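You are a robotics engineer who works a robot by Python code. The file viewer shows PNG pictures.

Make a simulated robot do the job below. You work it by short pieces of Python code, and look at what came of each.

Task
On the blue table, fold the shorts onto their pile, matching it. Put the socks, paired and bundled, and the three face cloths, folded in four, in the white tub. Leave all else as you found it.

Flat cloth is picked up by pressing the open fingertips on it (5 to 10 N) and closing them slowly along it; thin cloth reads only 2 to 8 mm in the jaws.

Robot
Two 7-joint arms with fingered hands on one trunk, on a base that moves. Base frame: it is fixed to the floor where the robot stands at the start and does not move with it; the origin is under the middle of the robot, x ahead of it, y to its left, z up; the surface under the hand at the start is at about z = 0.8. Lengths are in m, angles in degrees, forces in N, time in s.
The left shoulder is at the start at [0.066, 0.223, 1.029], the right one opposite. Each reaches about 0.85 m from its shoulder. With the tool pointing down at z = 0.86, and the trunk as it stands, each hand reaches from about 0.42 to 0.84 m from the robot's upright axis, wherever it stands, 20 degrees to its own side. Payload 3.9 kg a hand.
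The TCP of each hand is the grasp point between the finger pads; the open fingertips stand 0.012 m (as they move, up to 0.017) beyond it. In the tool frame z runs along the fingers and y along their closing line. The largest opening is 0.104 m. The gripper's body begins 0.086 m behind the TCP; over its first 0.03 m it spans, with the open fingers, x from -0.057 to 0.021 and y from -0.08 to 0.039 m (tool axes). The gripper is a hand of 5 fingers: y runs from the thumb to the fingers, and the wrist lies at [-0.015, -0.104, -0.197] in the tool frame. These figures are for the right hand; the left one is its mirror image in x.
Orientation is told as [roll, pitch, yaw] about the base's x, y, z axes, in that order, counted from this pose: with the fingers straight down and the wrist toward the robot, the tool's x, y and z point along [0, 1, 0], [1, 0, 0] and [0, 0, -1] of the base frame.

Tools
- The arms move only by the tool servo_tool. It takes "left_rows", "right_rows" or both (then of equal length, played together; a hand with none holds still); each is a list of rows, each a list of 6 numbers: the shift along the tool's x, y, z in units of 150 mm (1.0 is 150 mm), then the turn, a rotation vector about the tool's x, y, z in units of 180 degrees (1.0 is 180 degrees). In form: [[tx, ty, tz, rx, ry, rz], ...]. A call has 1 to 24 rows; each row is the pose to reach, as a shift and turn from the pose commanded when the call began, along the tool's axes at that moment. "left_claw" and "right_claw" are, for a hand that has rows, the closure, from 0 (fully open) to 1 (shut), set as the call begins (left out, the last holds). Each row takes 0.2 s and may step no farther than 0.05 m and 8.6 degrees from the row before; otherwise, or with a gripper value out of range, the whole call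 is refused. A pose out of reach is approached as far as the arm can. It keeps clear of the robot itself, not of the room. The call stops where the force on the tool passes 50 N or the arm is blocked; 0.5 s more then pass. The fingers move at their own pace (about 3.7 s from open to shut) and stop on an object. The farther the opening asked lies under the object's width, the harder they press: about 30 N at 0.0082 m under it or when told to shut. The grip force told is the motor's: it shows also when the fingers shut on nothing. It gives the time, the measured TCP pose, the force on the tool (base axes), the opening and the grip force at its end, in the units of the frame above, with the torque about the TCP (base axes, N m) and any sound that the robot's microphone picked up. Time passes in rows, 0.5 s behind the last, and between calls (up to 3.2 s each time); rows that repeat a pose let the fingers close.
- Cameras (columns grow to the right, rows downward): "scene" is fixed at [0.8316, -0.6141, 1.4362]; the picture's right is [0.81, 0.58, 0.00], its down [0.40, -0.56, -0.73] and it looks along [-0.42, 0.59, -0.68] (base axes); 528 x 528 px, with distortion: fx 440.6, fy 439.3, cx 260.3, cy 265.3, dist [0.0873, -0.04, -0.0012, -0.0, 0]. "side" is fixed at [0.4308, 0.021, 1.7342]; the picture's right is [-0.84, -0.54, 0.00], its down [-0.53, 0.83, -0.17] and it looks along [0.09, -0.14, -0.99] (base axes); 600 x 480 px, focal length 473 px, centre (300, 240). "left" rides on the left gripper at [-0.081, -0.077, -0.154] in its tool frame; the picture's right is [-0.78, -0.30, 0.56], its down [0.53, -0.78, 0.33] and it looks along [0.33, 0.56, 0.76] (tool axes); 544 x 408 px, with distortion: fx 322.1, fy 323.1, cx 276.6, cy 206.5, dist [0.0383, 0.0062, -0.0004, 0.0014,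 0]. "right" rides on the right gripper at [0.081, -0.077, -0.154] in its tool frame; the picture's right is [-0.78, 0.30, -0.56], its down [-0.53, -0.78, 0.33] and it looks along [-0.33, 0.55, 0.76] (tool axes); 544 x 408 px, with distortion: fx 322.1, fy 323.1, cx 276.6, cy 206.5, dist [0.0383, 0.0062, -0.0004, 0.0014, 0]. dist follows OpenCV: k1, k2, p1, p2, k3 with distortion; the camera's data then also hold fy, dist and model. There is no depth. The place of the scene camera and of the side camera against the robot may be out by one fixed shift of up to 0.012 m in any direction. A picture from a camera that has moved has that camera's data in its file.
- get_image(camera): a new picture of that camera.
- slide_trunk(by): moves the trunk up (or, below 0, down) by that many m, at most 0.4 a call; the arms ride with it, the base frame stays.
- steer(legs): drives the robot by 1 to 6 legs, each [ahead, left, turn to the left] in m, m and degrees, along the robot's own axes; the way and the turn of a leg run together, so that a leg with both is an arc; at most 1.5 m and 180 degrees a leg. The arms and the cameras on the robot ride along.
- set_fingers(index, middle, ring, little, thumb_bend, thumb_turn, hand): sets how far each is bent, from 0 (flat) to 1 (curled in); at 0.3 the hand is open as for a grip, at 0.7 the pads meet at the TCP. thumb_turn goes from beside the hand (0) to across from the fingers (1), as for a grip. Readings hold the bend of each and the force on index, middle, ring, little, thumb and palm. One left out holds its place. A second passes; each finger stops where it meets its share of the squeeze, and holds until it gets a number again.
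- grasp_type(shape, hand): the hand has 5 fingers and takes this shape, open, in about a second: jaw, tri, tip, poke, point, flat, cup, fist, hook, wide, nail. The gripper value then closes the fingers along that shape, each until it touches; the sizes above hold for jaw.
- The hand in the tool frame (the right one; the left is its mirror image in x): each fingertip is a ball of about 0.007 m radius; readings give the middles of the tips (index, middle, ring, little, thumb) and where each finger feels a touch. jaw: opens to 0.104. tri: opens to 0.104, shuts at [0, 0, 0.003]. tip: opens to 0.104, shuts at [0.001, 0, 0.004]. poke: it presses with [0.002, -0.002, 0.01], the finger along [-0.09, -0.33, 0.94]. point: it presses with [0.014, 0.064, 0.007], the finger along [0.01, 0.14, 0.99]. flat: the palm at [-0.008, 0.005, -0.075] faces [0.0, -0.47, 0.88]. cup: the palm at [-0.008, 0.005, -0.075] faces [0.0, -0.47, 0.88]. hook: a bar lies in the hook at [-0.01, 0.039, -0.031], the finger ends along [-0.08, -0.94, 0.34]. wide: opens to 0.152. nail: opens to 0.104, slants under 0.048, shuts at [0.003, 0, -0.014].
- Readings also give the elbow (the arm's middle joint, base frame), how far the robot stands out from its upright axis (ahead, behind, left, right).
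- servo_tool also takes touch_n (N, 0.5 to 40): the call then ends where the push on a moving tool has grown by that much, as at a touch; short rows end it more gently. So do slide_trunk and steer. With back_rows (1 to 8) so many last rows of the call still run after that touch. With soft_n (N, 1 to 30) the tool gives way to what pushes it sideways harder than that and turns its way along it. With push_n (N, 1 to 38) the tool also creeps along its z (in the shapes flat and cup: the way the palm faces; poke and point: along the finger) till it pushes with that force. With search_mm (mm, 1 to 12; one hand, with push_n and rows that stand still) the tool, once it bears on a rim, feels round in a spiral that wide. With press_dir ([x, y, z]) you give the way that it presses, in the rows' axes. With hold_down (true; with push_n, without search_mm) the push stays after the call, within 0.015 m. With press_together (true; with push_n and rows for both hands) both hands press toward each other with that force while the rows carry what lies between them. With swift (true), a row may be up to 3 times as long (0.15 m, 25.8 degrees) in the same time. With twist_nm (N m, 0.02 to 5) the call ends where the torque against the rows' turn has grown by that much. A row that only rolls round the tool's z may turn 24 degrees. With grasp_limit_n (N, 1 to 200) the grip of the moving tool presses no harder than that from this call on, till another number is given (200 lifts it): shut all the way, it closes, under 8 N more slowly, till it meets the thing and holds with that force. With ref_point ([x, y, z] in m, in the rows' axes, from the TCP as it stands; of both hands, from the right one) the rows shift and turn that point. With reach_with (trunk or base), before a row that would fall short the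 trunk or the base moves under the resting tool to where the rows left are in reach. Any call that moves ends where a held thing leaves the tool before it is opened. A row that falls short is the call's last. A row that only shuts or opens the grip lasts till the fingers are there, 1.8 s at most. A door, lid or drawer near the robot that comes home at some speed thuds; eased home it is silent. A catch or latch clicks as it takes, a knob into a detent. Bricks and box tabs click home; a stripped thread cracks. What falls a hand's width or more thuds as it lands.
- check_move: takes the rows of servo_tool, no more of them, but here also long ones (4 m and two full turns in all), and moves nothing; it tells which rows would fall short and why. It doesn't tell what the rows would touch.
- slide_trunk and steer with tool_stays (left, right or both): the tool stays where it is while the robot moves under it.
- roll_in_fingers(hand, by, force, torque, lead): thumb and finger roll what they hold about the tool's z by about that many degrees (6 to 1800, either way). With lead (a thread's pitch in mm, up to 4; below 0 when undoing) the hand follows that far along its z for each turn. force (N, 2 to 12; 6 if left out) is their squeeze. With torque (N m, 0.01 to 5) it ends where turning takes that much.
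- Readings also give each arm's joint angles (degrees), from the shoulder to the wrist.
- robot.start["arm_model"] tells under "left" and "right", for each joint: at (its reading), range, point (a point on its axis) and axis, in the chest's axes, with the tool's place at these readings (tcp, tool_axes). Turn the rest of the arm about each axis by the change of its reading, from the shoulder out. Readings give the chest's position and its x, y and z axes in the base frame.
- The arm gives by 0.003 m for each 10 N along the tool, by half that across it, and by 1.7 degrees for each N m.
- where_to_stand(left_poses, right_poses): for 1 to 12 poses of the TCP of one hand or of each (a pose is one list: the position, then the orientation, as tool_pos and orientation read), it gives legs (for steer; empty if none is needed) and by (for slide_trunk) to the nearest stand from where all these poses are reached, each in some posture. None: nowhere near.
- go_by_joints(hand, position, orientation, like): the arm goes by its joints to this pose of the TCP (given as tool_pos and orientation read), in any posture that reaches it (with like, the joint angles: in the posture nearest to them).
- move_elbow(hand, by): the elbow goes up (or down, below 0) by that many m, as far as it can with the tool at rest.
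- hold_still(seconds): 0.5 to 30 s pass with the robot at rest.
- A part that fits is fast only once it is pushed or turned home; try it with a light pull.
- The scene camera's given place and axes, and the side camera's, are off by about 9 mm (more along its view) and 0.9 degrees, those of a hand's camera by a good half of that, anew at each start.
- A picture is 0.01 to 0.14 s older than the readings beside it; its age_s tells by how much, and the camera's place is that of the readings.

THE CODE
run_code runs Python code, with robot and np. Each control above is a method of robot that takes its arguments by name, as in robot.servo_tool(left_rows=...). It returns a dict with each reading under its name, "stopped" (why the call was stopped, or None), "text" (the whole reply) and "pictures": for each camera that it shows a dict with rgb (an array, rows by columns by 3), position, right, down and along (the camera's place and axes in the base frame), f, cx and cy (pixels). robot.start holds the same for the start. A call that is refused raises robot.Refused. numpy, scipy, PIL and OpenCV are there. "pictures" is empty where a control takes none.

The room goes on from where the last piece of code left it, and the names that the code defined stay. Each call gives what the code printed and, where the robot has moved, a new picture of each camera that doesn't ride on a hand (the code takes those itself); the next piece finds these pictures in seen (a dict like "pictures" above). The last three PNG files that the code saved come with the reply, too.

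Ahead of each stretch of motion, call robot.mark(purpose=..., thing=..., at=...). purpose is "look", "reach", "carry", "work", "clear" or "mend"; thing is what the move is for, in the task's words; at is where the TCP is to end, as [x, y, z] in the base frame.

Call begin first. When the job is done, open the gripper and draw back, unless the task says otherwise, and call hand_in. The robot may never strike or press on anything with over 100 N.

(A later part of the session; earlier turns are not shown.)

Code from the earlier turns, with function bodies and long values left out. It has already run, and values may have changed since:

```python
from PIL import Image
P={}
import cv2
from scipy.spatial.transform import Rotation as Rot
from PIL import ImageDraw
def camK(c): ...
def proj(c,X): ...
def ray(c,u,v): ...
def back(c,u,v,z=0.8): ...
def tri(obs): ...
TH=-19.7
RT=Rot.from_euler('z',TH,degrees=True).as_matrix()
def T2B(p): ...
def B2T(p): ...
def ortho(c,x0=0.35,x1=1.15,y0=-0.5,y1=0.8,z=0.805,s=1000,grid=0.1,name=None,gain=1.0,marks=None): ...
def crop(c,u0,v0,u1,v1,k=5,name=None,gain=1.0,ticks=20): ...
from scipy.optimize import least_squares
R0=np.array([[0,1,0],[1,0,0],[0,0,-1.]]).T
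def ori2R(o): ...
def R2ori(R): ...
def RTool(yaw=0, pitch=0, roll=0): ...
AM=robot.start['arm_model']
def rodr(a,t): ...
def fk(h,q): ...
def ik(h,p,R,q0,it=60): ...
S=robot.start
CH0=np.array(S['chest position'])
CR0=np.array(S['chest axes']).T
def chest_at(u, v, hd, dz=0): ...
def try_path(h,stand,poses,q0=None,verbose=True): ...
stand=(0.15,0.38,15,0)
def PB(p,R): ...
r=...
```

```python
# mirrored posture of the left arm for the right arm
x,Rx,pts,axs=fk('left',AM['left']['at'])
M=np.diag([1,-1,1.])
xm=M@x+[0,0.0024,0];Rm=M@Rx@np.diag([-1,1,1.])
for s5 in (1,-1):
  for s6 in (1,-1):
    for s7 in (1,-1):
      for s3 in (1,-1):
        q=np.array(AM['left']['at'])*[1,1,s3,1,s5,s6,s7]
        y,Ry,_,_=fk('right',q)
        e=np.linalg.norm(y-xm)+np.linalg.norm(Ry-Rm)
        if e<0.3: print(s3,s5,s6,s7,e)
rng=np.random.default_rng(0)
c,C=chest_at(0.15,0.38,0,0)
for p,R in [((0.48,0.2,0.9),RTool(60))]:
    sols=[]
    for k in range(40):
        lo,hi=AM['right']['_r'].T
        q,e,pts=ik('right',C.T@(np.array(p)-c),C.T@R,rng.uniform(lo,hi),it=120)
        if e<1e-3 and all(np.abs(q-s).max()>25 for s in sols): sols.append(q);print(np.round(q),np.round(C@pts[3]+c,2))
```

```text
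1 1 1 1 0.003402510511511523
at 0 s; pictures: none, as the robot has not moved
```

```python
import time
QN=[100,30,-75,100,85,-70,0]
def segd(a,b,c,d):
    t=np.linspace(0,1,7)[:,None];A=a+(b-a)*t;B=c+(d-c)*t
    return np.linalg.norm(A[:,None]-B[None],axis=2).min()
def eval_path(h,stand,poses,q0=QN):
    c,C=chest_at(*stand);q=q0;m=1e9;P_=[];qs=[]
    lo,hi=AM[h]['_r'].T
    for i,(p,R) in enumerate(poses):
        q,e,pts=ik(h,C.T@(np.array(p)-c),C.T@R,q,it=35 if i==0 else 22)
        if e>2e-3: return -e*100,None,None
        m=min(m,np.minimum(q-lo,hi-q).min(),q[3]-20);P_.append(pts@C.T+c);qs.append(q)
    return m,P_,qs
t0=time.time();res=[]
def arcs(yw,yh):
    W=[((0.775,0.535,0.815),RTool(yw)),((0.775,0.414,0.91),RTool(yw)),((0.775,0.295,0.825),RTool(yw))]
    H=[((0.48,0.62,0.815),RTool(yh)),((0.48,0.414,0.97),RTool(yh)),((0.48,0.215,0.825),RTool(yh))]
    return W,H
for u in (0.1,0.15,0.2):
  for v in (0.3,0.4,0.5):
    for hd in (-30,-15,0,15,30):
      for dz in (0,0.1):
        st=(u,v,hd,dz)
        W,H=arcs(-70,80)
        a=eval_path('left',st,W)[0];b=eval_path('right',st,H)[0] if a>0 else -99
        res.append((min(a,b),'Lfar',st,round(a),round(b)))
        W,H=arcs(70,-70)
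        a=eval_path('right',st,W)[0];b=eval_path('left',st,H)[0] if a>0 else -99
        res.append((min(a,b),'Rfar',st,round(a),round(b)))
res.sort(key=lambda x:-x[0]);print(time.time()-t0)
for x in res[:20]:print(x)
```

```text
4.86676287651062
(np.float64(21.247764572819346), 'Lfar', (0.15, 0.5, -15, 0), 33, 21)
(np.float64(20.075319595299334), 'Rfar', (0.15, 0.3, 15, 0), 28, 20)
(np.float64(18.345085445424672), 'Lfar', (0.15, 0.5, -15, 0.1), 32, 18)
(np.float64(17.21375504923187), 'Lfar', (0.1, 0.5, -15, 0), 17, 20)
(np.float64(15.28965180476727), 'Rfar', (0.2, 0.3, 30, 0.1), 36, 15)
(np.float64(14.41902293581822), 'Lfar', (0.2, 0.5, -15, 0), 38, 14)
(np.float64(14.222802208977413), 'Rfar', (0.15, 0.3, 15, 0.1), 26, 14)
(np.float64(13.728429275621718), 'Rfar', (0.15, 0.3, 30, 0.1), 48, 14)
(np.float64(13.098379138085162), 'Rfar', (0.2, 0.3, 30, 0), 32, 13)
(np.float64(12.424198188174152), 'Rfar', (0.15, 0.3, 30, 0), 44, 12)
(np.float64(11.040913908471856), 'Rfar', (0.1, 0.3, 30, 0.1), 35, 11)
(np.float64(10.99737858006111), 'Lfar', (0.15, 0.4, 0, 0.1), 23, 11)
(np.float64(10.743703720126348), 'Rfar', (0.2, 0.3, 15, 0), 33, 11)
(np.float64(10.392287564762803), 'Rfar', (0.15, 0.4, 15, 0.1), 44, 10)
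(np.float64(10.332876766419513), 'Rfar', (0.1, 0.3, 30, 0), 40, 10)
(np.float64(9.910244084230486), 'Lfar', (0.2, 0.5, -30, 0.1), 36, 10)
(np.float64(9.830177460018177), 'Lfar', (0.1, 0.5, -15, 0.1), 10, 21)
(np.float64(9.710403635104464), 'Rfar', (0.1, 0.4, 15, 0.1), 29, 10)
(np.float64(9.177500508632903), 'Rfar', (0.2, 0.4, 15, 0.1), 46, 9)
(np.float64(9.114520307535365), 'Rfar', (0.15, 0.4, 15, 0), 43, 9)
at 0 s; pictures: none, as the robot has not moved
```

```python
def tips_base(st,h):
    R=ori2R(st[h+'_orientation']);return np.array(st[h+'_tool_pos'])+np.array(st[h+'_fingertips'])@R.T
def overlay(c,pts,box,k=6,rad=0.007,gain=1.0):
    I=crop(c,*box,k=k,gain=gain);d=ImageDraw.Draw(I)
    for X in pts:
        u,v=proj(c,X)[0];r=rad*c['f']/((X-c['position'])@c['along'])*k
        a,b=(u-box[0]+.5)*k,(v-box[1]+.5)*k;d.ellipse([a-r,b-r,a+r,b+r],outline=(0,255,0))
    return I
def hcat(ims,name=None):
    W=sum(i.width for i in ims);H=max(i.height for i in ims);O=Image.new('RGB',(W,H));x=0
    for i in ims:O.paste(i,(x,0));x+=i.width
    if name:O.save(name)
    return O
tp=np.vstack([tips_base(S,'left'),tips_base(S,'right')])
hcat([overlay(P['side'],tp,(195,275,295,375),gain=1.3),overlay(P['side'],tp,(385,100,485,200),gain=1.3)],'a.png')
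hcat([overlay(P['scene'],tp,(270,130,370,230),gain=1.5),overlay(P['scene'],tp,(100,230,200,330),gain=1.5)],'b.png')
hcat([overlay(P['left'],tp[:5],(160,130,360,408),k=3,gain=1.5),overlay(P['right'],tp[5:],(200,130,400,408),k=3,gain=1.8)],'c.png')
```

```text
at 0 s; pictures: a.png, b.png, c.png
```

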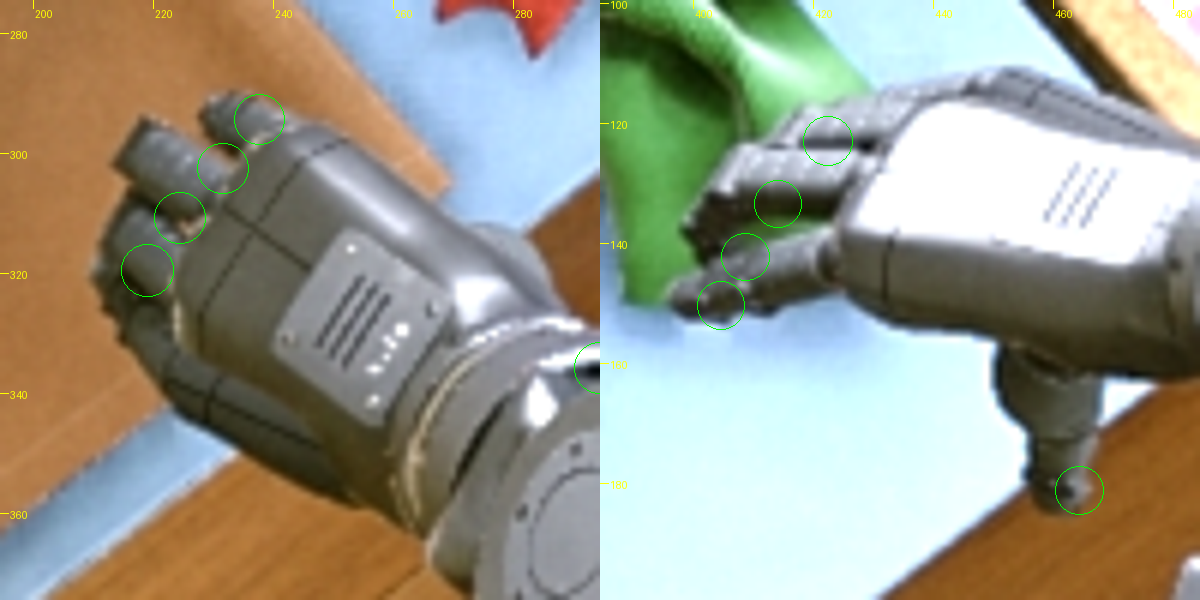

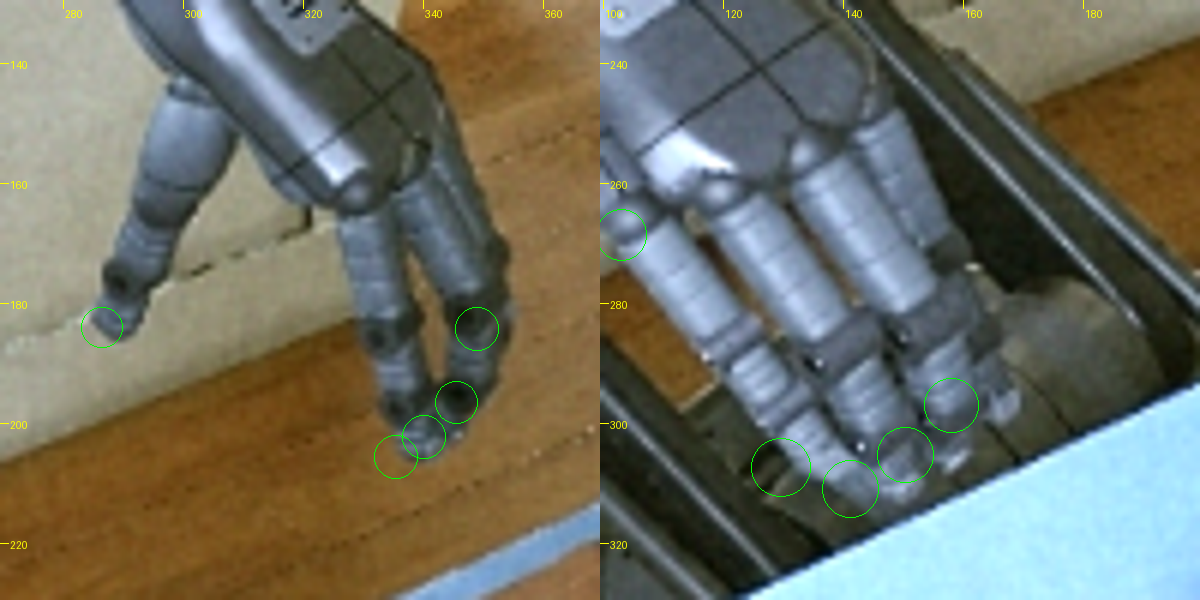

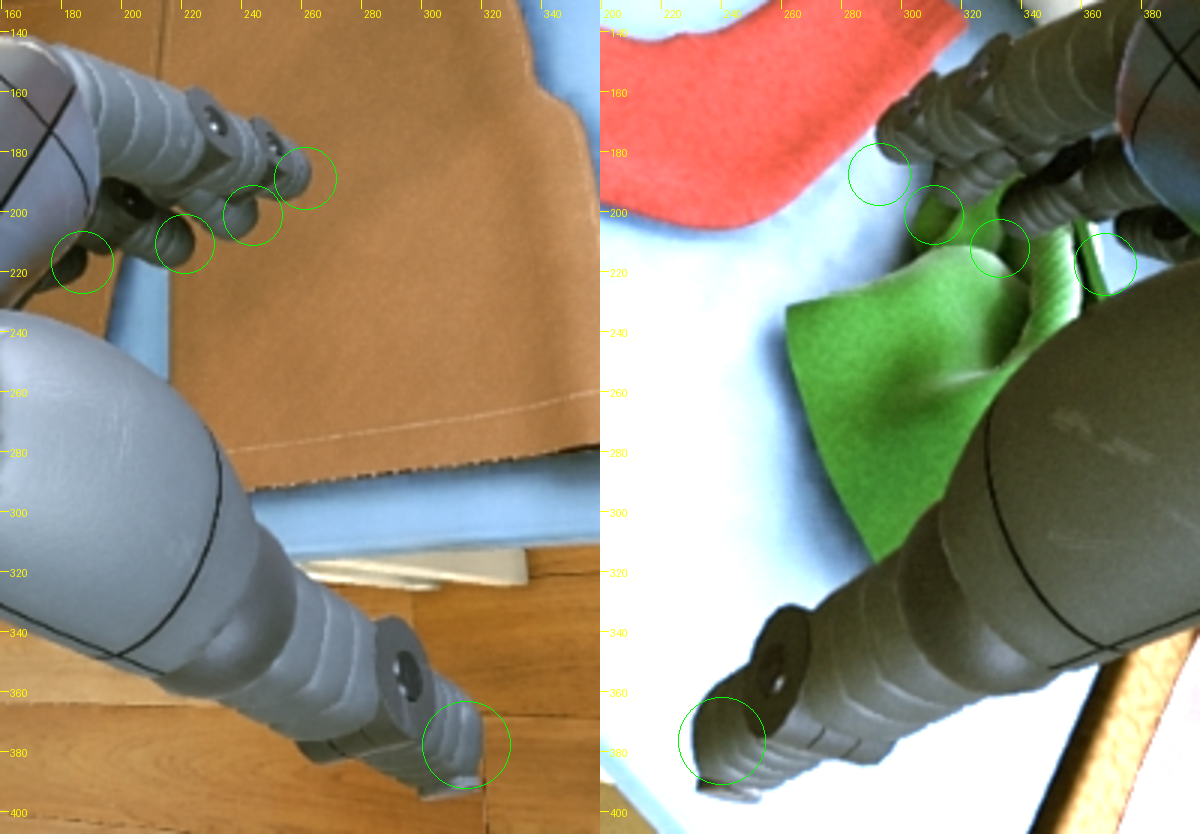

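```python
CAMS=['side','scene','left','right']
CORR={c:np.zeros(6) for c in CAMS}
def fix(c,name,x=None):
    x=CORR[name] if x is None else x
    raw=c.get('raw',c)
    R=np.array([raw['right'],raw['down'],raw['along']],float);U,_,V=np.linalg.svd(R);R=U@V
    R2=Rot.from_rotvec(x[3:]).as_matrix()@R
    d=dict(raw);d['raw']=raw;d['name']=name;d['position']=np.array(raw['position'])+R.T@x[:3];d['right'],d['down'],d['along']=R2
    return d
def px(X,Y,k,ox=0): return ((X-ox+.5)/k-.5,(Y+.5)/k-.5)
P0=dict(P)
sd=dict(tAn=(711,711),tAf=(669,697),tBn=(858,604),tBf=(818,591),cAl=(631,369),cAr=(686,335),cBl=(762,274),cBr=(812,238),pk=(502,421),wr=(345,499),wl=(56,700),jn=(243,651),hll=(192,1132),hli=(410,969),hri=(473,918),yl=(158,547),tc=(190,1176),pr=(683,290))
sc=dict(tAn=(737,659),tAf=(775,671),tBn=(589,728),tBf=(629,741),cAl=(845,946),cAr=(781,992),cBl=(677,1064),cBr=(600,1118),pk=(999,899),wr=(1159,831),jn=(1213,712),hll=(1104,461),hli=(971,528),hri=(925,549),hrr=(767,624),tc=(1102,452))
lf=dict(tAn=(640,378),tAf=(601,335),wr=(431,73),wl=(240,172),jn=(325,174),hrr=(563,414),yl=(326,99),pk=(582,15))
rt=dict(tBn=(865,177),tBf=(894,132),cBl=(1268,156),cBr=(1300,207),cAl=(1168,26),cAr=(1203,85),pr=(1243,93))
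OBS=[]  # (camname,pic,key,u,v,sigma)
for k,v in sd.items():OBS.append(('side',P0['side'],k,*px(*v,2.5),0.7))
for k,v in sc.items():OBS.append(('scene',P0['scene'],k,*px(*v,2.5),0.8))
for k,v in lf.items():OBS.append(('left',P0['left'],k,*px(*v,1.5),1.2))
for k,v in rt.items():OBS.append(('right',P0['right'],k,*px(*v,1.5,816),1.2))
KN=[('side',P0['side'],tp[9],461,181,1.5),('side',P0['side'],tp[5],401,149.5,1.5),
('scene',P0['scene'],tp[4],289,182.5,1.5),('scene',P0['scene'],tp[0],340,202,1.5),('scene',P0['scene'],tp[5],165.5,296,1.5),('scene',P0['scene'],tp[6],157,304,1.5),('scene',P0['scene'],tp[7],147.5,308,1.5),
('left',P0['left'],tp[0],253,186,3),('left',P0['left'],tp[1],236,199,3),('left',P0['left'],tp[2],214,209,3),('left',P0['left'],tp[4],306,380,4),
('right',P0['right'],tp[5],302,175,3),('right',P0['right'],tp[6],319,189,3),('right',P0['right'],tp[7],341,199,3),('right',P0['right'],tp[9],245,379,4)]
ZP={}
def bundle(show=True):
    keys=sorted({o[2] for o in OBS})
    X0=[tri([(fix(o[1],o[0]),o[3],o[4]) for o in OBS if o[2]==k])[0] for k in keys]
    def res(x):
        cs={c:x[6*i:6*i+6] for i,c in enumerate(CAMS)};X=dict(zip(keys,x[24:].reshape(-1,3)));r=[];cache={}
        def g(n,p):
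            if id(p) not in cache:cache[id(p)]=fix(p,n,cs[n])
            return cache[id(p)]
        for n,p,k,u,v,s in OBS:r+=list((proj(g(n,p),X[k])[0]-[u,v])/s)
        for n,p,Y,u,v,s in KN:r+=list((proj(g(n,p),Y)[0]-[u,v])/s)
        for c in CAMS:
            f=1 if c in('side','scene') else 0.5
            r+=list(cs[c][:3]/(0.008*f))+list(cs[c][3:]/np.radians(0.6*f+0.05))
        for k,(z,s) in ZP.items():r.append((X[k][2]-z)/s)
        return np.array(r)
    o=least_squares(res,np.r_[np.concatenate([CORR[c] for c in CAMS]),np.ravel(X0)],x_scale=0.01,loss='soft_l1')
    for i,c in enumerate(CAMS):
        CORR[c]=o.x[6*i:6*i+6];print(c,np.round(CORR[c][:3]*1000,1),np.round(np.degrees(CORR[c][3:]),2))
    print('rms',np.sqrt(np.mean(o.fun**2)))
    X=dict(zip(keys,o.x[24:].reshape(-1,3)))
    if show:
        for k in keys:print(k,np.round(B2T(X[k]),4))
    return X
X=bundle()
```

```text
side [3.  4.4 1.6] [-0.34 -0.23 -0.15]
scene [-12.3   4.   -1.3] [-0.   -0.32 -0.58]
left [ 4.2  0.4 -0.1] [ 0.05 -0.17  0.48]
right [-2.8  5.9 13.2] [0.42 0.39 0.09]
rms 0.5740575481316473
cAl [0.7321 0.0211 0.8109]
cAr [ 0.7304 -0.0322  0.8049]
cBl [ 0.733  -0.1144  0.8107]
cBr [ 0.7324 -0.1681  0.8069]
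hli [0.4558 0.439  0.8023]
hll [0.4589 0.6303 0.8057]
hri [0.4565 0.3787 0.8045]
hrr [0.4549 0.1864 0.8078]
jn [0.7358 0.4042 0.8031]
pk [0.7618 0.1326 0.8044]
pr [ 0.7618 -0.0547  0.8095]
tAf [0.4999 0.1592 0.8014]
tAn [0.4705 0.1419 0.8028]
tBf [0.4942 0.0145 0.8009]
tBn [ 0.4657 -0.0038  0.8027]
tc [0.4358 0.6544 0.7952]
wl [0.7875 0.5348 0.8171]
wr [0.787  0.2686 0.8067]
yl [0.8473 0.4113 0.8026]
at 0 s; pictures: none, as the robot has not moved
```

```python
from scipy.spatial.transform import Slerp
ST=dict(robot.start)
def upd(r):
    global ST
    ST={**ST,**{k:v for k,v in r.items() if k not in('pictures',)}};return r
def pose(h): return B2T(ST[h+'_tool_pos']),RT.T@ori2R(ST[h+'_orientation'])
def stand():
    x,y,hd=ST['robot x, y, heading'];p=B2T([x,y,0]);return p[0],p[1],hd-TH
def rep(r=None,hands=('left','right')):
    if r is not None and r.get('stopped'):print('STOPPED:',r['stopped'])
    if r is not None:
        for l in r['text'].split('\n'):
            if not (l.startswith(('left_','right_','time','trunk travel','robot x','stands out','chest'))):print('  >',l)
    for h in hands:
        p,R=pose(h);print(h,'t=%.1f'%ST['time'],np.round(p,4),'rpy',np.round(R2ori(R),1),'F',np.round(B2T(ST[h+'_contact_force']),1),'w',ST[h+'_gripper_width'],'g',ST[h+'_finger_force'],'ff',ST[h+'_finger forces'],'q',np.round(ST[h+'_joint angles']).astype(int))
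def mark(purpose,thing,p): robot.mark(purpose=purpose,thing=thing,at=[float(a) for a in np.round(T2B(p),3)])
def rows_from(h,poses):
    p0,R0_=pose(h)
    return [[float(a) for a in np.r_[R0_.T@(np.array(p)-p0)/0.15,Rot.from_matrix(R0_.T@R).as_rotvec()/np.pi]] for p,R in poses]
def dense(h,wps,smooth=True):
    from scipy.interpolate import PchipInterpolator
    p0,R0_=pose(h);ps=[p0];Rs=[R0_]
    for w in wps:
        ps.append(np.array(w[0],float));Rs.append(Rs[-1] if w[1] is None else w[1])
    ps=np.array(ps);t=np.arange(len(ps),dtype=float);tt=np.linspace(0,t[-1],60*(len(ps)-1)+1)
    Pp=PchipInterpolator(t,ps)(tt) if smooth and len(ps)>2 else np.stack([np.interp(tt,t,ps[:,i]) for i in range(3)],1)
    return Pp,Slerp(t,Rot.from_matrix(Rs))(tt)
def plan(left=None,right=None,step=0.04,astep=7.5,smooth=True,ease=True):
    W={h:w for h,w in(('left',left),('right',right)) if w}
    n=max(len(w) for w in W.values())
    for h in W:
        assert len(W[h])==n,'same number of waypoints'
    D={h:dense(h,w,smooth) for h,w in W.items()}
    c=np.max([np.maximum(np.linalg.norm(np.diff(D[h][0],axis=0),axis=1)/step,np.degrees((D[h][1][:-1].inv()*D[h][1][1:]).magnitude())/astep) for h in D],0)
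    s=np.r_[0,np.cumsum(c+1e-9)];L=s[-1]
    if ease and L>2:
        N=int(np.ceil(L+0.9));wgt=np.ones(N);wgt[0]=0.6;wgt[-1]=0.5
    else:
        N=max(1,int(np.ceil(L)));wgt=np.ones(N)
    ss=np.cumsum(wgt)/wgt.sum()*L;idx=np.interp(ss,s,np.arange(len(s)));out={}
    for h in D:
        k=np.arange(len(s));out[h]=list(zip(np.stack([np.interp(idx,k,D[h][0][:,i]) for i in range(3)],1),Slerp(k,D[h][1])(idx).as_matrix()))
    return out
def run(pl,lc=None,rc=None,hold=0,check=False,quiet=False,**kw):
    pl={h:list(v)+[v[-1]]*hold for h,v in pl.items()};N=len(next(iter(pl.values())))
    nch=-(-N//24);sz=-(-N//nch)
    for i in range(0,N,sz):
        a={h+'_rows':rows_from(h,v[i:i+sz]) for h,v in pl.items()}
        if check:
            print(robot.check_move(**a)['text']);continue
        if i==0:
            if lc is not None:a['left_claw']=float(lc)
            if rc is not None:a['right_claw']=float(rc)
        r=upd(robot.servo_tool(**a,**kw))
        if r['stopped']:break
    if not check:
        if not quiet:rep(r,tuple(pl))
        return r
def go(left=None,right=None,lc=None,rc=None,step=0.04,astep=7.5,hold=0,check=False,smooth=True,ease=True,quiet=False,**kw):
    return run(plan(left,right,step,astep,smooth,ease),lc,rc,hold,check,quiet,**kw)
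def claw(w): return float(np.clip(1-w/0.104,0,1))
def drive(u,v,hd,**kw):
    u0,v0,h0=stand();a=np.radians(h0);d=np.array([u-u0,v-v0]);t=np.radians(hd-h0)
    b=np.array([d[0]*np.cos(a)+d[1]*np.sin(a),-d[0]*np.sin(a)+d[1]*np.cos(a)])
    if abs(t)>1e-3:
        A=np.array([[np.sin(t),-(1-np.cos(t))],[1-np.cos(t),np.sin(t)]])/t;b=np.linalg.solve(A,b)
    r=upd(robot.steer(legs=[[float(b[0]),float(b[1]),float(hd-h0)]],**kw));rep(r);print('stand',np.round(stand(),3));return r
PICS=[]
def pic(*names):
    o=[fix(robot.get_image(camera=n)['pictures'][n],n) for n in names];PICS.extend(o)
    return o[0] if len(o)==1 else o
mark('reach','shorts',(0.605,0.47,0.94))
r=drive(0.15,0.30,15)
print(r['text'])
```

```text
left t=2.7 [0.6039 0.474  0.9411] rpy [ 0.1  0.2 15.2] F [0.1 0.  0.4] w 0.1037 g 0.1 ff [0.1, 0.1, 0.1, 0.0, 0.0, 0.0] q [113  28 -81 116  68 -96  85]
right t=2.7 [0.6001 0.0772 0.9391] rpy [ 0.   0.3 15.2] F [ 0.1  0.  -0.2] w 0.1037 g 0.1 ff [0.1, 0.0, 0.1, 0.0, 0.0, 0.0] q [ 33 125 -13 138  95 -46  47]
stand [ 0.146  0.303 14.9  ]
time: 2.7
left_tool_pos: [0.7283, 0.2427, 0.9411]
left_orientation: [0.1, 0.2, -4.5]
left_contact_force: [0.1, 0.0, 0.4]
left_moment: [0.02, 0.04, 0.0]
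left_gripper_width: 0.1037
left_finger_force: 0.1
left_shape: jaw
left_bend: [0.3, 0.3, 0.3, 0.3, 0.3, 0.97]
left_finger forces: [0.1, 0.1, 0.1, 0.0, 0.0, 0.0]
left_fingertips: [[-0.0056, 0.0576, 0.0032], [0.0111, 0.0589, 0.0045], [0.0287, 0.0607, 0.0003], [0.0435, 0.0574, -0.0188], [0.0003, -0.0589, 0.0011]]
left_joint angles: [112.7, 28.3, -81.0, 115.9, 68.3, -96.4, 84.6]
left_elbow: [0.626, 0.566, 1.091]
right_tool_pos: [0.591, -0.1296, 0.9391]
right_orientation: [0.0, 0.3, -4.5]
right_contact_force: [0.1, 0.0, -0.2]
right_moment: [-0.01, -0.01, 0.01]
right_gripper_width: 0.1037
right_finger_force: 0.1
right_shape: jaw
right_bend: [0.3, 0.3, 0.3, 0.3, 0.3, 0.97]
right_finger forces: [0.1, 0.0, 0.1, 0.0, 0.0, 0.0]
right_fingertips: [[0.0068, 0.0579, 0.0028], [-0.011, 0.0594, 0.0047], [-0.0287, 0.0596, 0.0008], [-0.0434, 0.0569, -0.0191], [-0.0002, -0.0588, 0.0019]]
right_joint angles: [33.4, 125.0, -12.8, 137.9, 94.6, -45.9, 46.7]
right_elbow: [0.217, -0.26, 1.207]
trunk travel left (down, up): [-0.156, 0.236]
robot x, y, heading: [0.2395, 0.2356, -4.8]
stands out: [0.56, 0.43, 0.42, 0.58]
chest position: [0.2696, 0.2306, 1.0361]
chest axes: [[0.9773, -0.0765, -0.1977], [0.0782, 0.9969, 0.0009], [0.197, -0.0163, 0.9803]]
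at 3 s; pictures: scene, side
```

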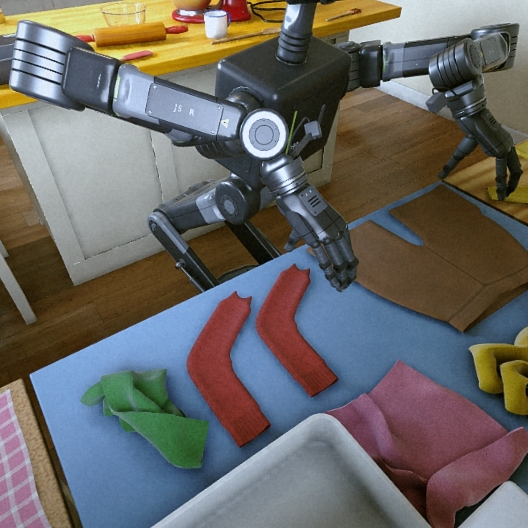

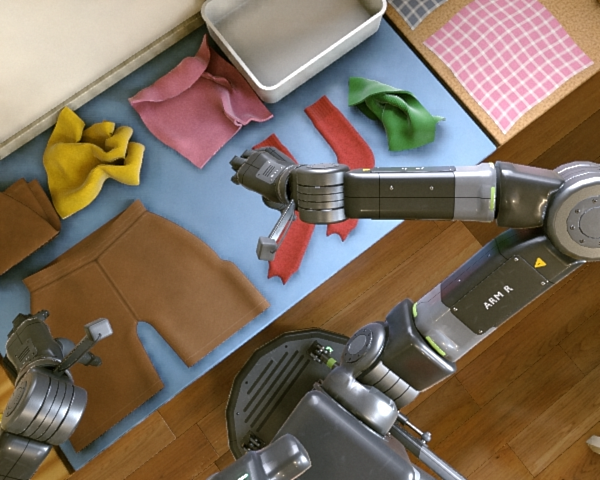

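```python
L1,R1,S1=pic('left','right','side')
hcat([crop(L1,0,0,544,408,2,gain=1.3)],'a.png');crop(R1,0,0,544,408,2,'b.png',gain=1.3)
hcat([ortho(L1,0.4,1.1,0.1,0.7,z=0.803,gain=1.2),ortho(S1,0.4,1.1,0.1,0.7,z=0.803,gain=1.2)],'c.png')
```

```text
at 3 s; pictures: a.png, b.png, c.png
```

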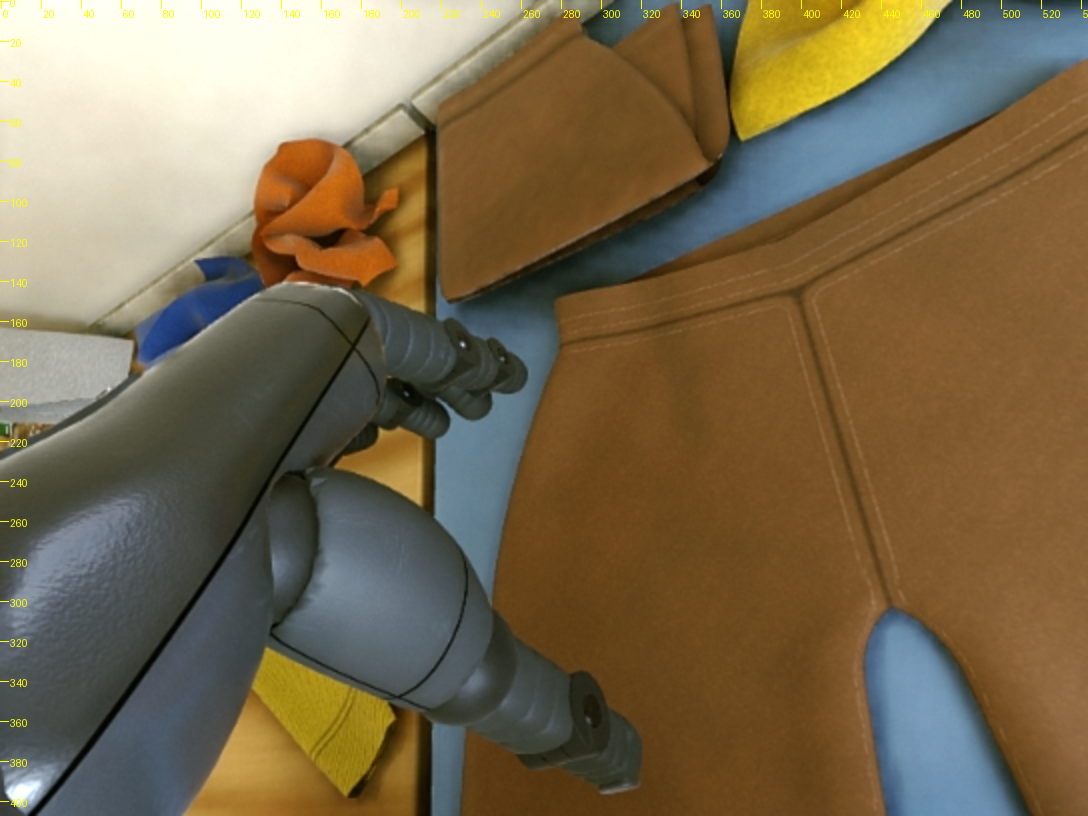

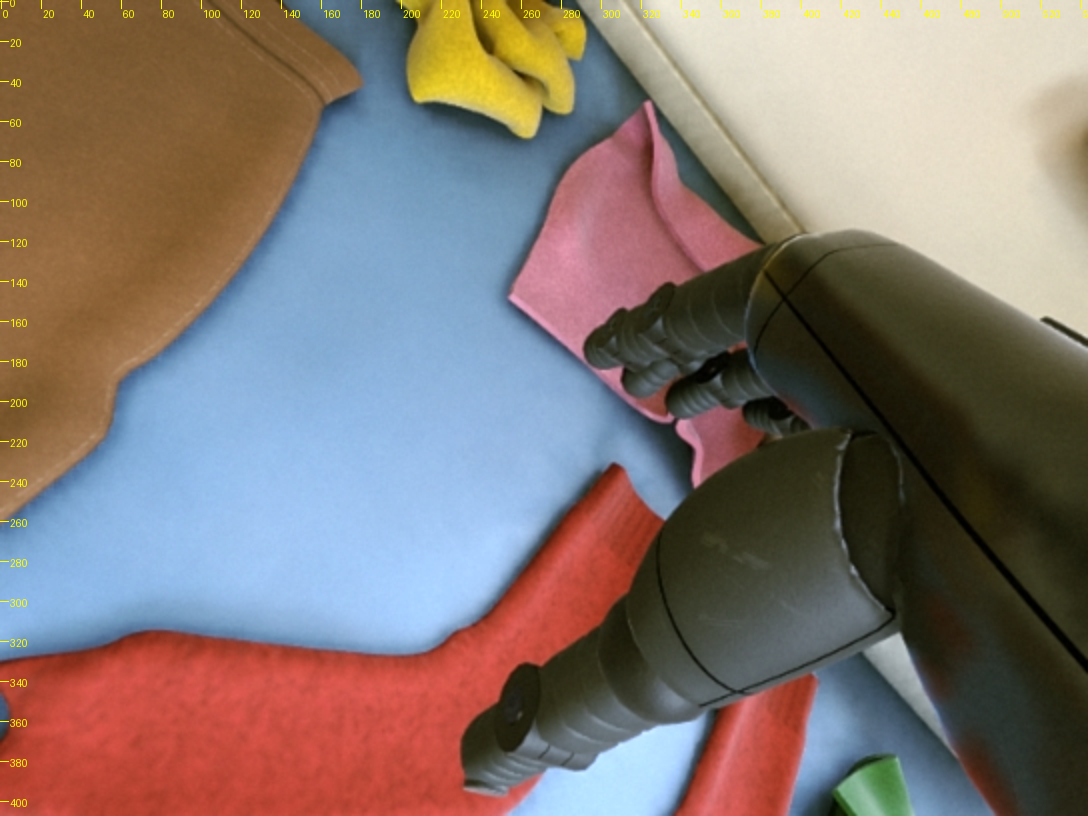

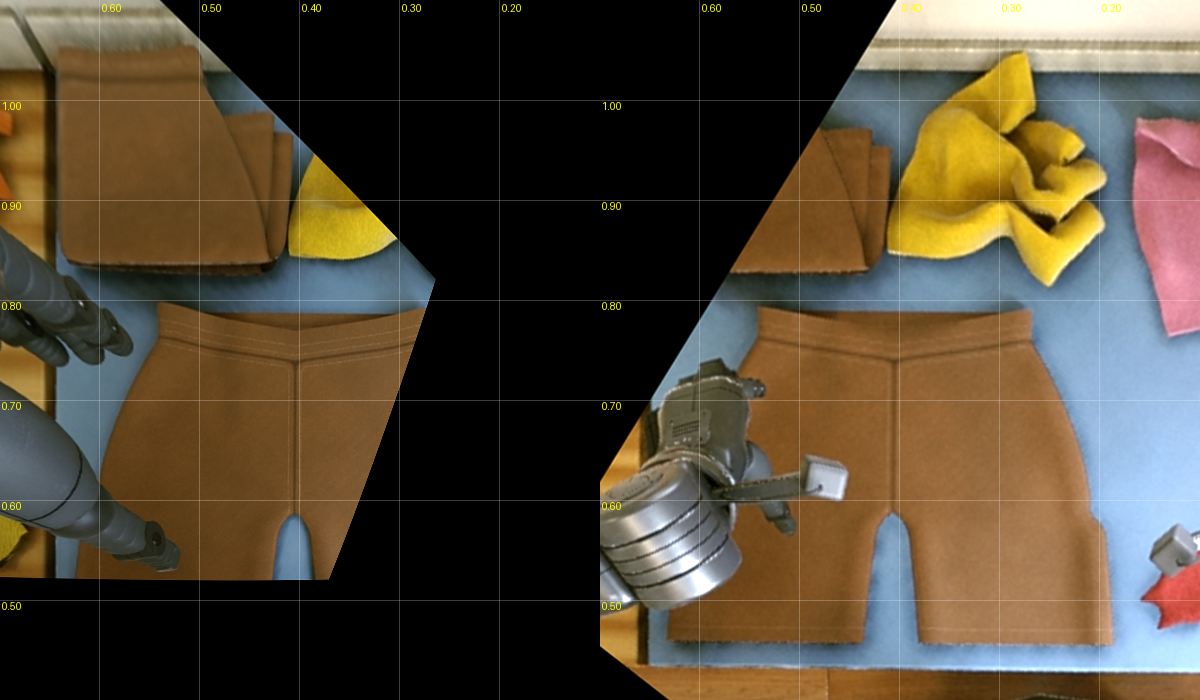

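```python
for k,v in dict(wl=(555,298),jn=(798,293),cr=(891,608),yl=(742,141),Pwl=(437,108),Pwr=(577,14),Pl1=(678,3),Pl2=(709,4),Pnr=(706,170),Pnl=(449,301)).items():OBS.append(('left',L1,k,*px(*v,2),1.2))
for k,v in dict(Pwl=(144.1,42.9),Pwr=(184.9,14),Pl1=(208,15.8),Pl2=(216,17.8),Pnr=(199.8,71.6),Pnl=(131.8,114.8)).items():OBS.append(('left',P0['left'],k,*v,1.2))
for k,v in dict(Pl1=(22.8,177.1),Pl2=(35.4,178.6),Pnr=(57.5,231.6),cr=px(348,803,2.5)).items():OBS.append(('side',P0['side'],k,*v,0.8))
OBS.append(('scene',P0['scene'],'cr',*px(1057,611,2.5),1.2))
for k,v in dict(wr=(357,68),pk=(509,297),cAl=(614,463),cBl=(816,677)).items():OBS.append(('right',R1,k,*px(*v,2),1.5))
X=bundle()
hcat([ortho(fix(L1,'left'),0.75,1.1,0.35,0.7,z=0.83,gain=1.5,s=2000,grid=0.05),ortho(fix(P0['left'],'left'),0.75,1.1,0.35,0.7,z=0.83,gain=1.5,s=2000,grid=0.05)],'a.png')
ortho(fix(S1,'side'),0.42,0.82,0.15,0.7,z=0.804,s=2000,grid=0.05,name='b.png')
```

```text
side [1.2 3.7 2.6] [-0.31 -0.36  0.  ]
scene [-12.4   2.4  -0. ] [ 0.12 -0.29 -0.49]
left [ 2.9  0.  -1.2] [ 0.2  -0.45  0.68]
right [-2.5  6.9 15.6] [0.19 0.47 0.08]
rms 1.661565625679812
Pl1 [0.9554 0.4226 0.8221]
Pl2 [0.9393 0.4051 0.8202]
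Pnl [0.8165 0.6114 0.8239]
Pnr [0.8197 0.428  0.823 ]
Pwl [1.02   0.6263 0.82  ]
Pwr [1.0064 0.4898 0.8241]
cAl [0.7317 0.0218 0.8101]
cAr [ 0.73   -0.0321  0.8051]
cBl [ 0.7324 -0.1148  0.8121]
cBr [ 0.7322 -0.1678  0.8071]
cr [0.5856 0.4045 0.804 ]
hli [0.455  0.438  0.8017]
hll [0.4576 0.629  0.805 ]
hri [0.4557 0.3778 0.804 ]
hrr [0.4545 0.1858 0.8074]
jn [0.7348 0.4036 0.8031]
pk [0.7611 0.1321 0.8051]
pr [ 0.7615 -0.0544  0.8095]
tAf [0.4997 0.1585 0.8013]
tAn [0.4703 0.1411 0.8026]
tBf [0.4946 0.0136 0.8011]
tBn [ 0.4663 -0.0047  0.803 ]
tc [0.4345 0.6531 0.7944]
wl [0.7862 0.5338 0.8163]
wr [0.7856 0.2692 0.8069]
yl [0.8453 0.4103 0.8024]
at 3 s; pictures: a.png, b.png
```

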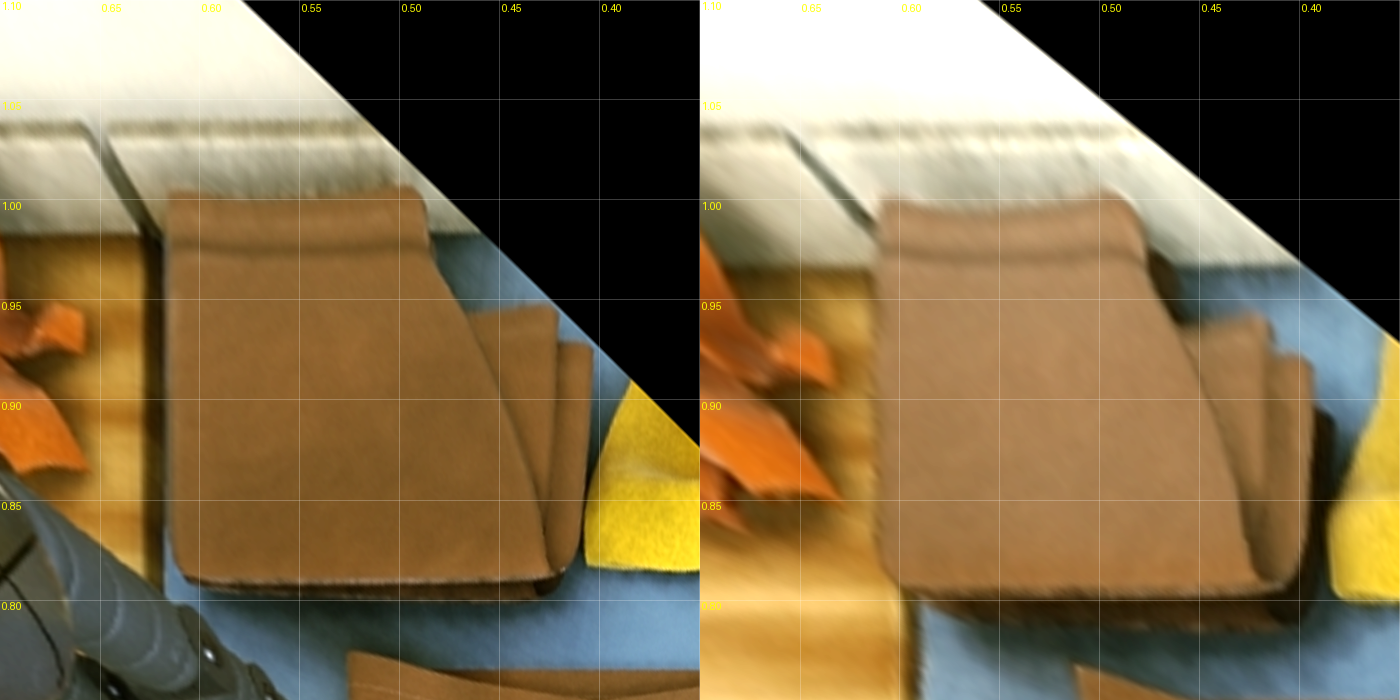

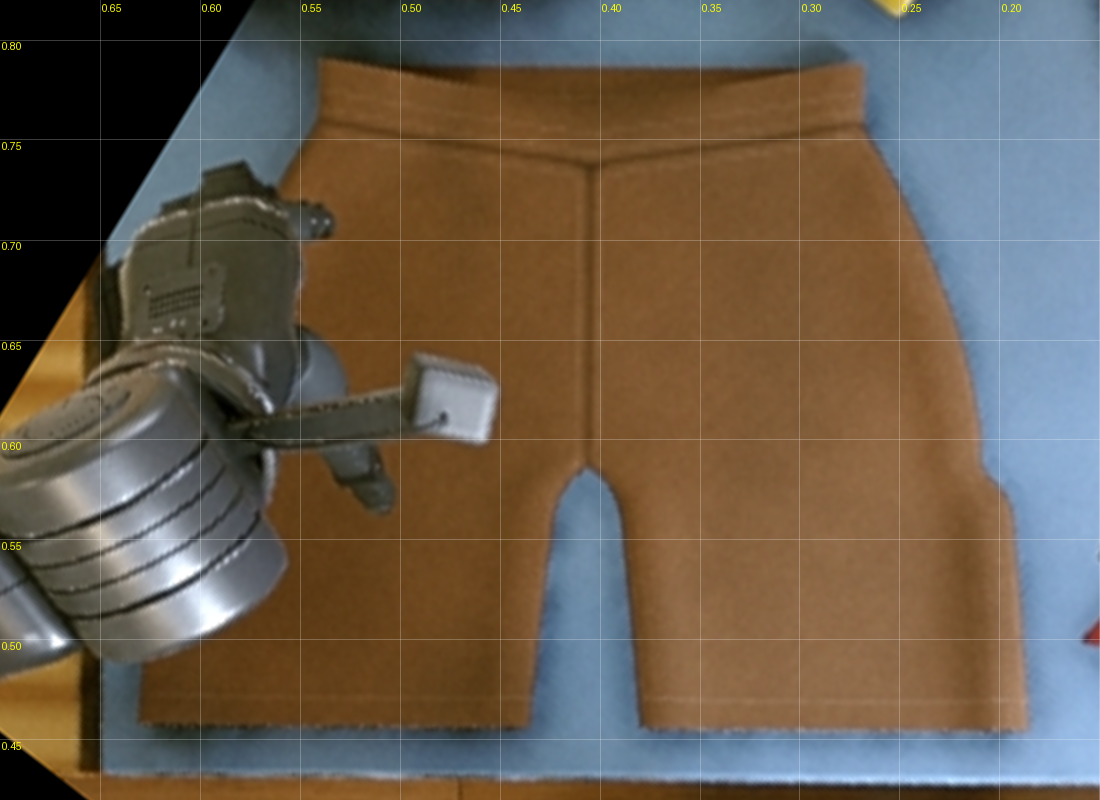

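```python
def qfor(h,p,R,q0=QN):
    c=B2T(ST['chest position']);C=RT.T@np.array(ST['chest axes']).T
    q,e,pts=ik(h,C.T@(np.array(p)-c),C.T@R,q0);return q,e,pts@C.T+c
wl=[((0.478,0.603,0.845),RTool(-80))]
go(left=wl,check=True)
q,e,pts=qfor('right',(0.755,0.47,0.90),RTool(75));print(np.round(q),e,np.round(pts,2))
print(qfor('right',(0.757,0.509,0.81),RTool(75))[:2])
mark('reach','shorts',wl[0][0])
r=go(left=wl,lc=claw(0.04))
print(ST['left_fingertips'],ST['chest position'])
```

```text
every row is in reach
left fingertips at the last pose, as now bent (base frame): [[0.636, 0.351, 0.843], [0.653, 0.347, 0.842], [0.67, 0.343, 0.846], [0.685, 0.344, 0.865], [0.662, 0.465, 0.844]]
[ 98.  17. -71.  69.  87. -69. -11.] 3.210293142612355e-16 [[0.25 0.17 1.03]
 [0.27 0.1  1.03]
 [0.37 0.1  1.02]
 [0.6  0.11 1.02]
 [0.66 0.19 1.04]
 [0.74 0.37 1.1 ]
 [0.75 0.4  1.05]]
(array([ 90.22650331,  11.17197582, -72.83319445,  61.92828946,
        81.27798152, -61.58655574, -13.35270644]), np.float64(4.390343890528937e-16))
  > left joints allow a turn about the tool's z of: [150.0, -80.0]
left t=5.8 [0.4772 0.6032 0.8455] rpy [  0.3  -0.4 -80. ] F [ 0.1 -0.1  0.1] w 0.0407 g 0.1 ff [0.0, 0.0, 0.1, 0.1, 0.0, 0.0] q [ 91  68 -74 117 117 -71 -50]
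[[-0.0054, 0.0265, 0.0042], [0.0103, 0.027, 0.0035], [0.0267, 0.0275, 0.0001], [0.0416, 0.0298, -0.0116], [0.0, -0.0281, 0.0033]] [0.269, 0.2316, 1.0353]
at 6 s; pictures: scene, side
```

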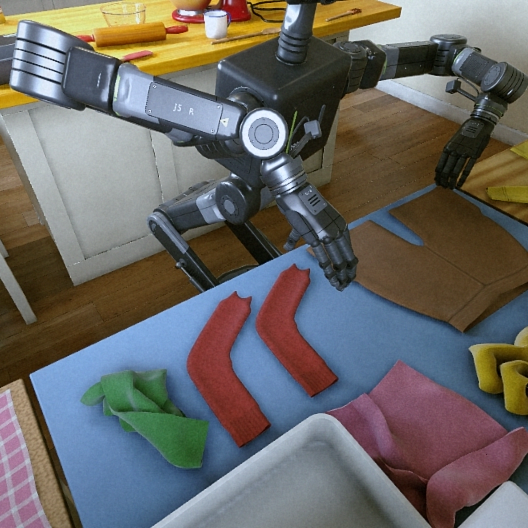

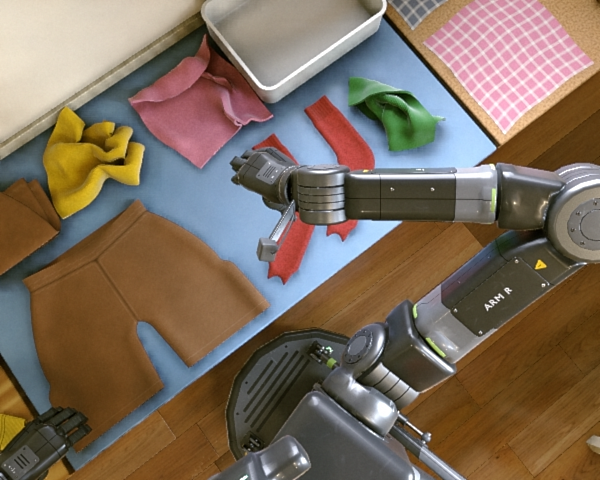

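```python
p=(0.75,0.49,0.905);R=RTool(75)
q,e,pts=qfor('right',p,R)
mark('reach','shorts',p)
pb=PB(p,R)
r=upd(robot.go_by_joints(hand='right',position=[float(a) for a in pb[:3]],orientation=[float(a) for a in pb[3:]],like=[float(a) for a in q]));rep(r)
L2,R2=pic('left','right')
def tipsT(h):
    p,R=pose(h);return p+np.array(ST[h+'_fingertips'])@R.T
crop(L2,0,0,544,408,2,'a.png',gain=1.3);crop(R2,0,0,544,408,2,'b.png',gain=1.3)
hcat([ortho(L2,0.4,0.65,0.45,0.7,z=0.804,gain=1.3,s=2400,grid=0.05,marks=tipsT('left')),ortho(R2,0.65,0.9,0.4,0.65,z=0.81,gain=1.3,s=2400,grid=0.05,marks=tipsT('right'))],'c.png')
```

```text
left t=10.6 [0.4776 0.6039 0.8449] rpy [  0.1  -0.3 -79.9] F [0.1 0.1 0.4] w 0.0407 g 0.1 ff [0.0, 0.1, 0.0, 0.0, 0.0, 0.0] q [ 90  68 -74 117 116 -71 -50]
right t=10.6 [0.7502 0.4896 0.9049] rpy [-0.2  0.  75.1] F [ 0.3 -0.1 -0.4] w 0.1037 g 0.0 ff [0.0, 0.0, 0.1, 0.1, 0.1, 0.0] q [ 98  14 -68  67  84 -71 -10]
Traceback (most recent call last):
  File "code13", line 11, in <module>
    hcat([ortho(L2,0.4,0.65,0.45,0.7,z=0.804,gain=1.3,s=2400,grid=0.05,marks=tipsT('left')),ortho(R2,0.65,0.9,0.4,0.65,z=0.81,gain=1.3,s=2400,grid=0.05,marks=tipsT('right'))],'c.png')
          ~~~~~^^^^^^^^^^^^^^^^^^^^^^^^^^^^^^^^^^^^^^^^^^^^^^^^^^^^^^^^^^^^^^^^^^^^^^^^^^^^
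  File "code3", line 18, in ortho
    for m in (marks or []):
              ^^^^^^^^^^^
ValueError: The truth value of an array with more than one element is ambiguous. Use a.any() or a.all()
at 11 s; pictures: scene, side, a.png, b.png
```

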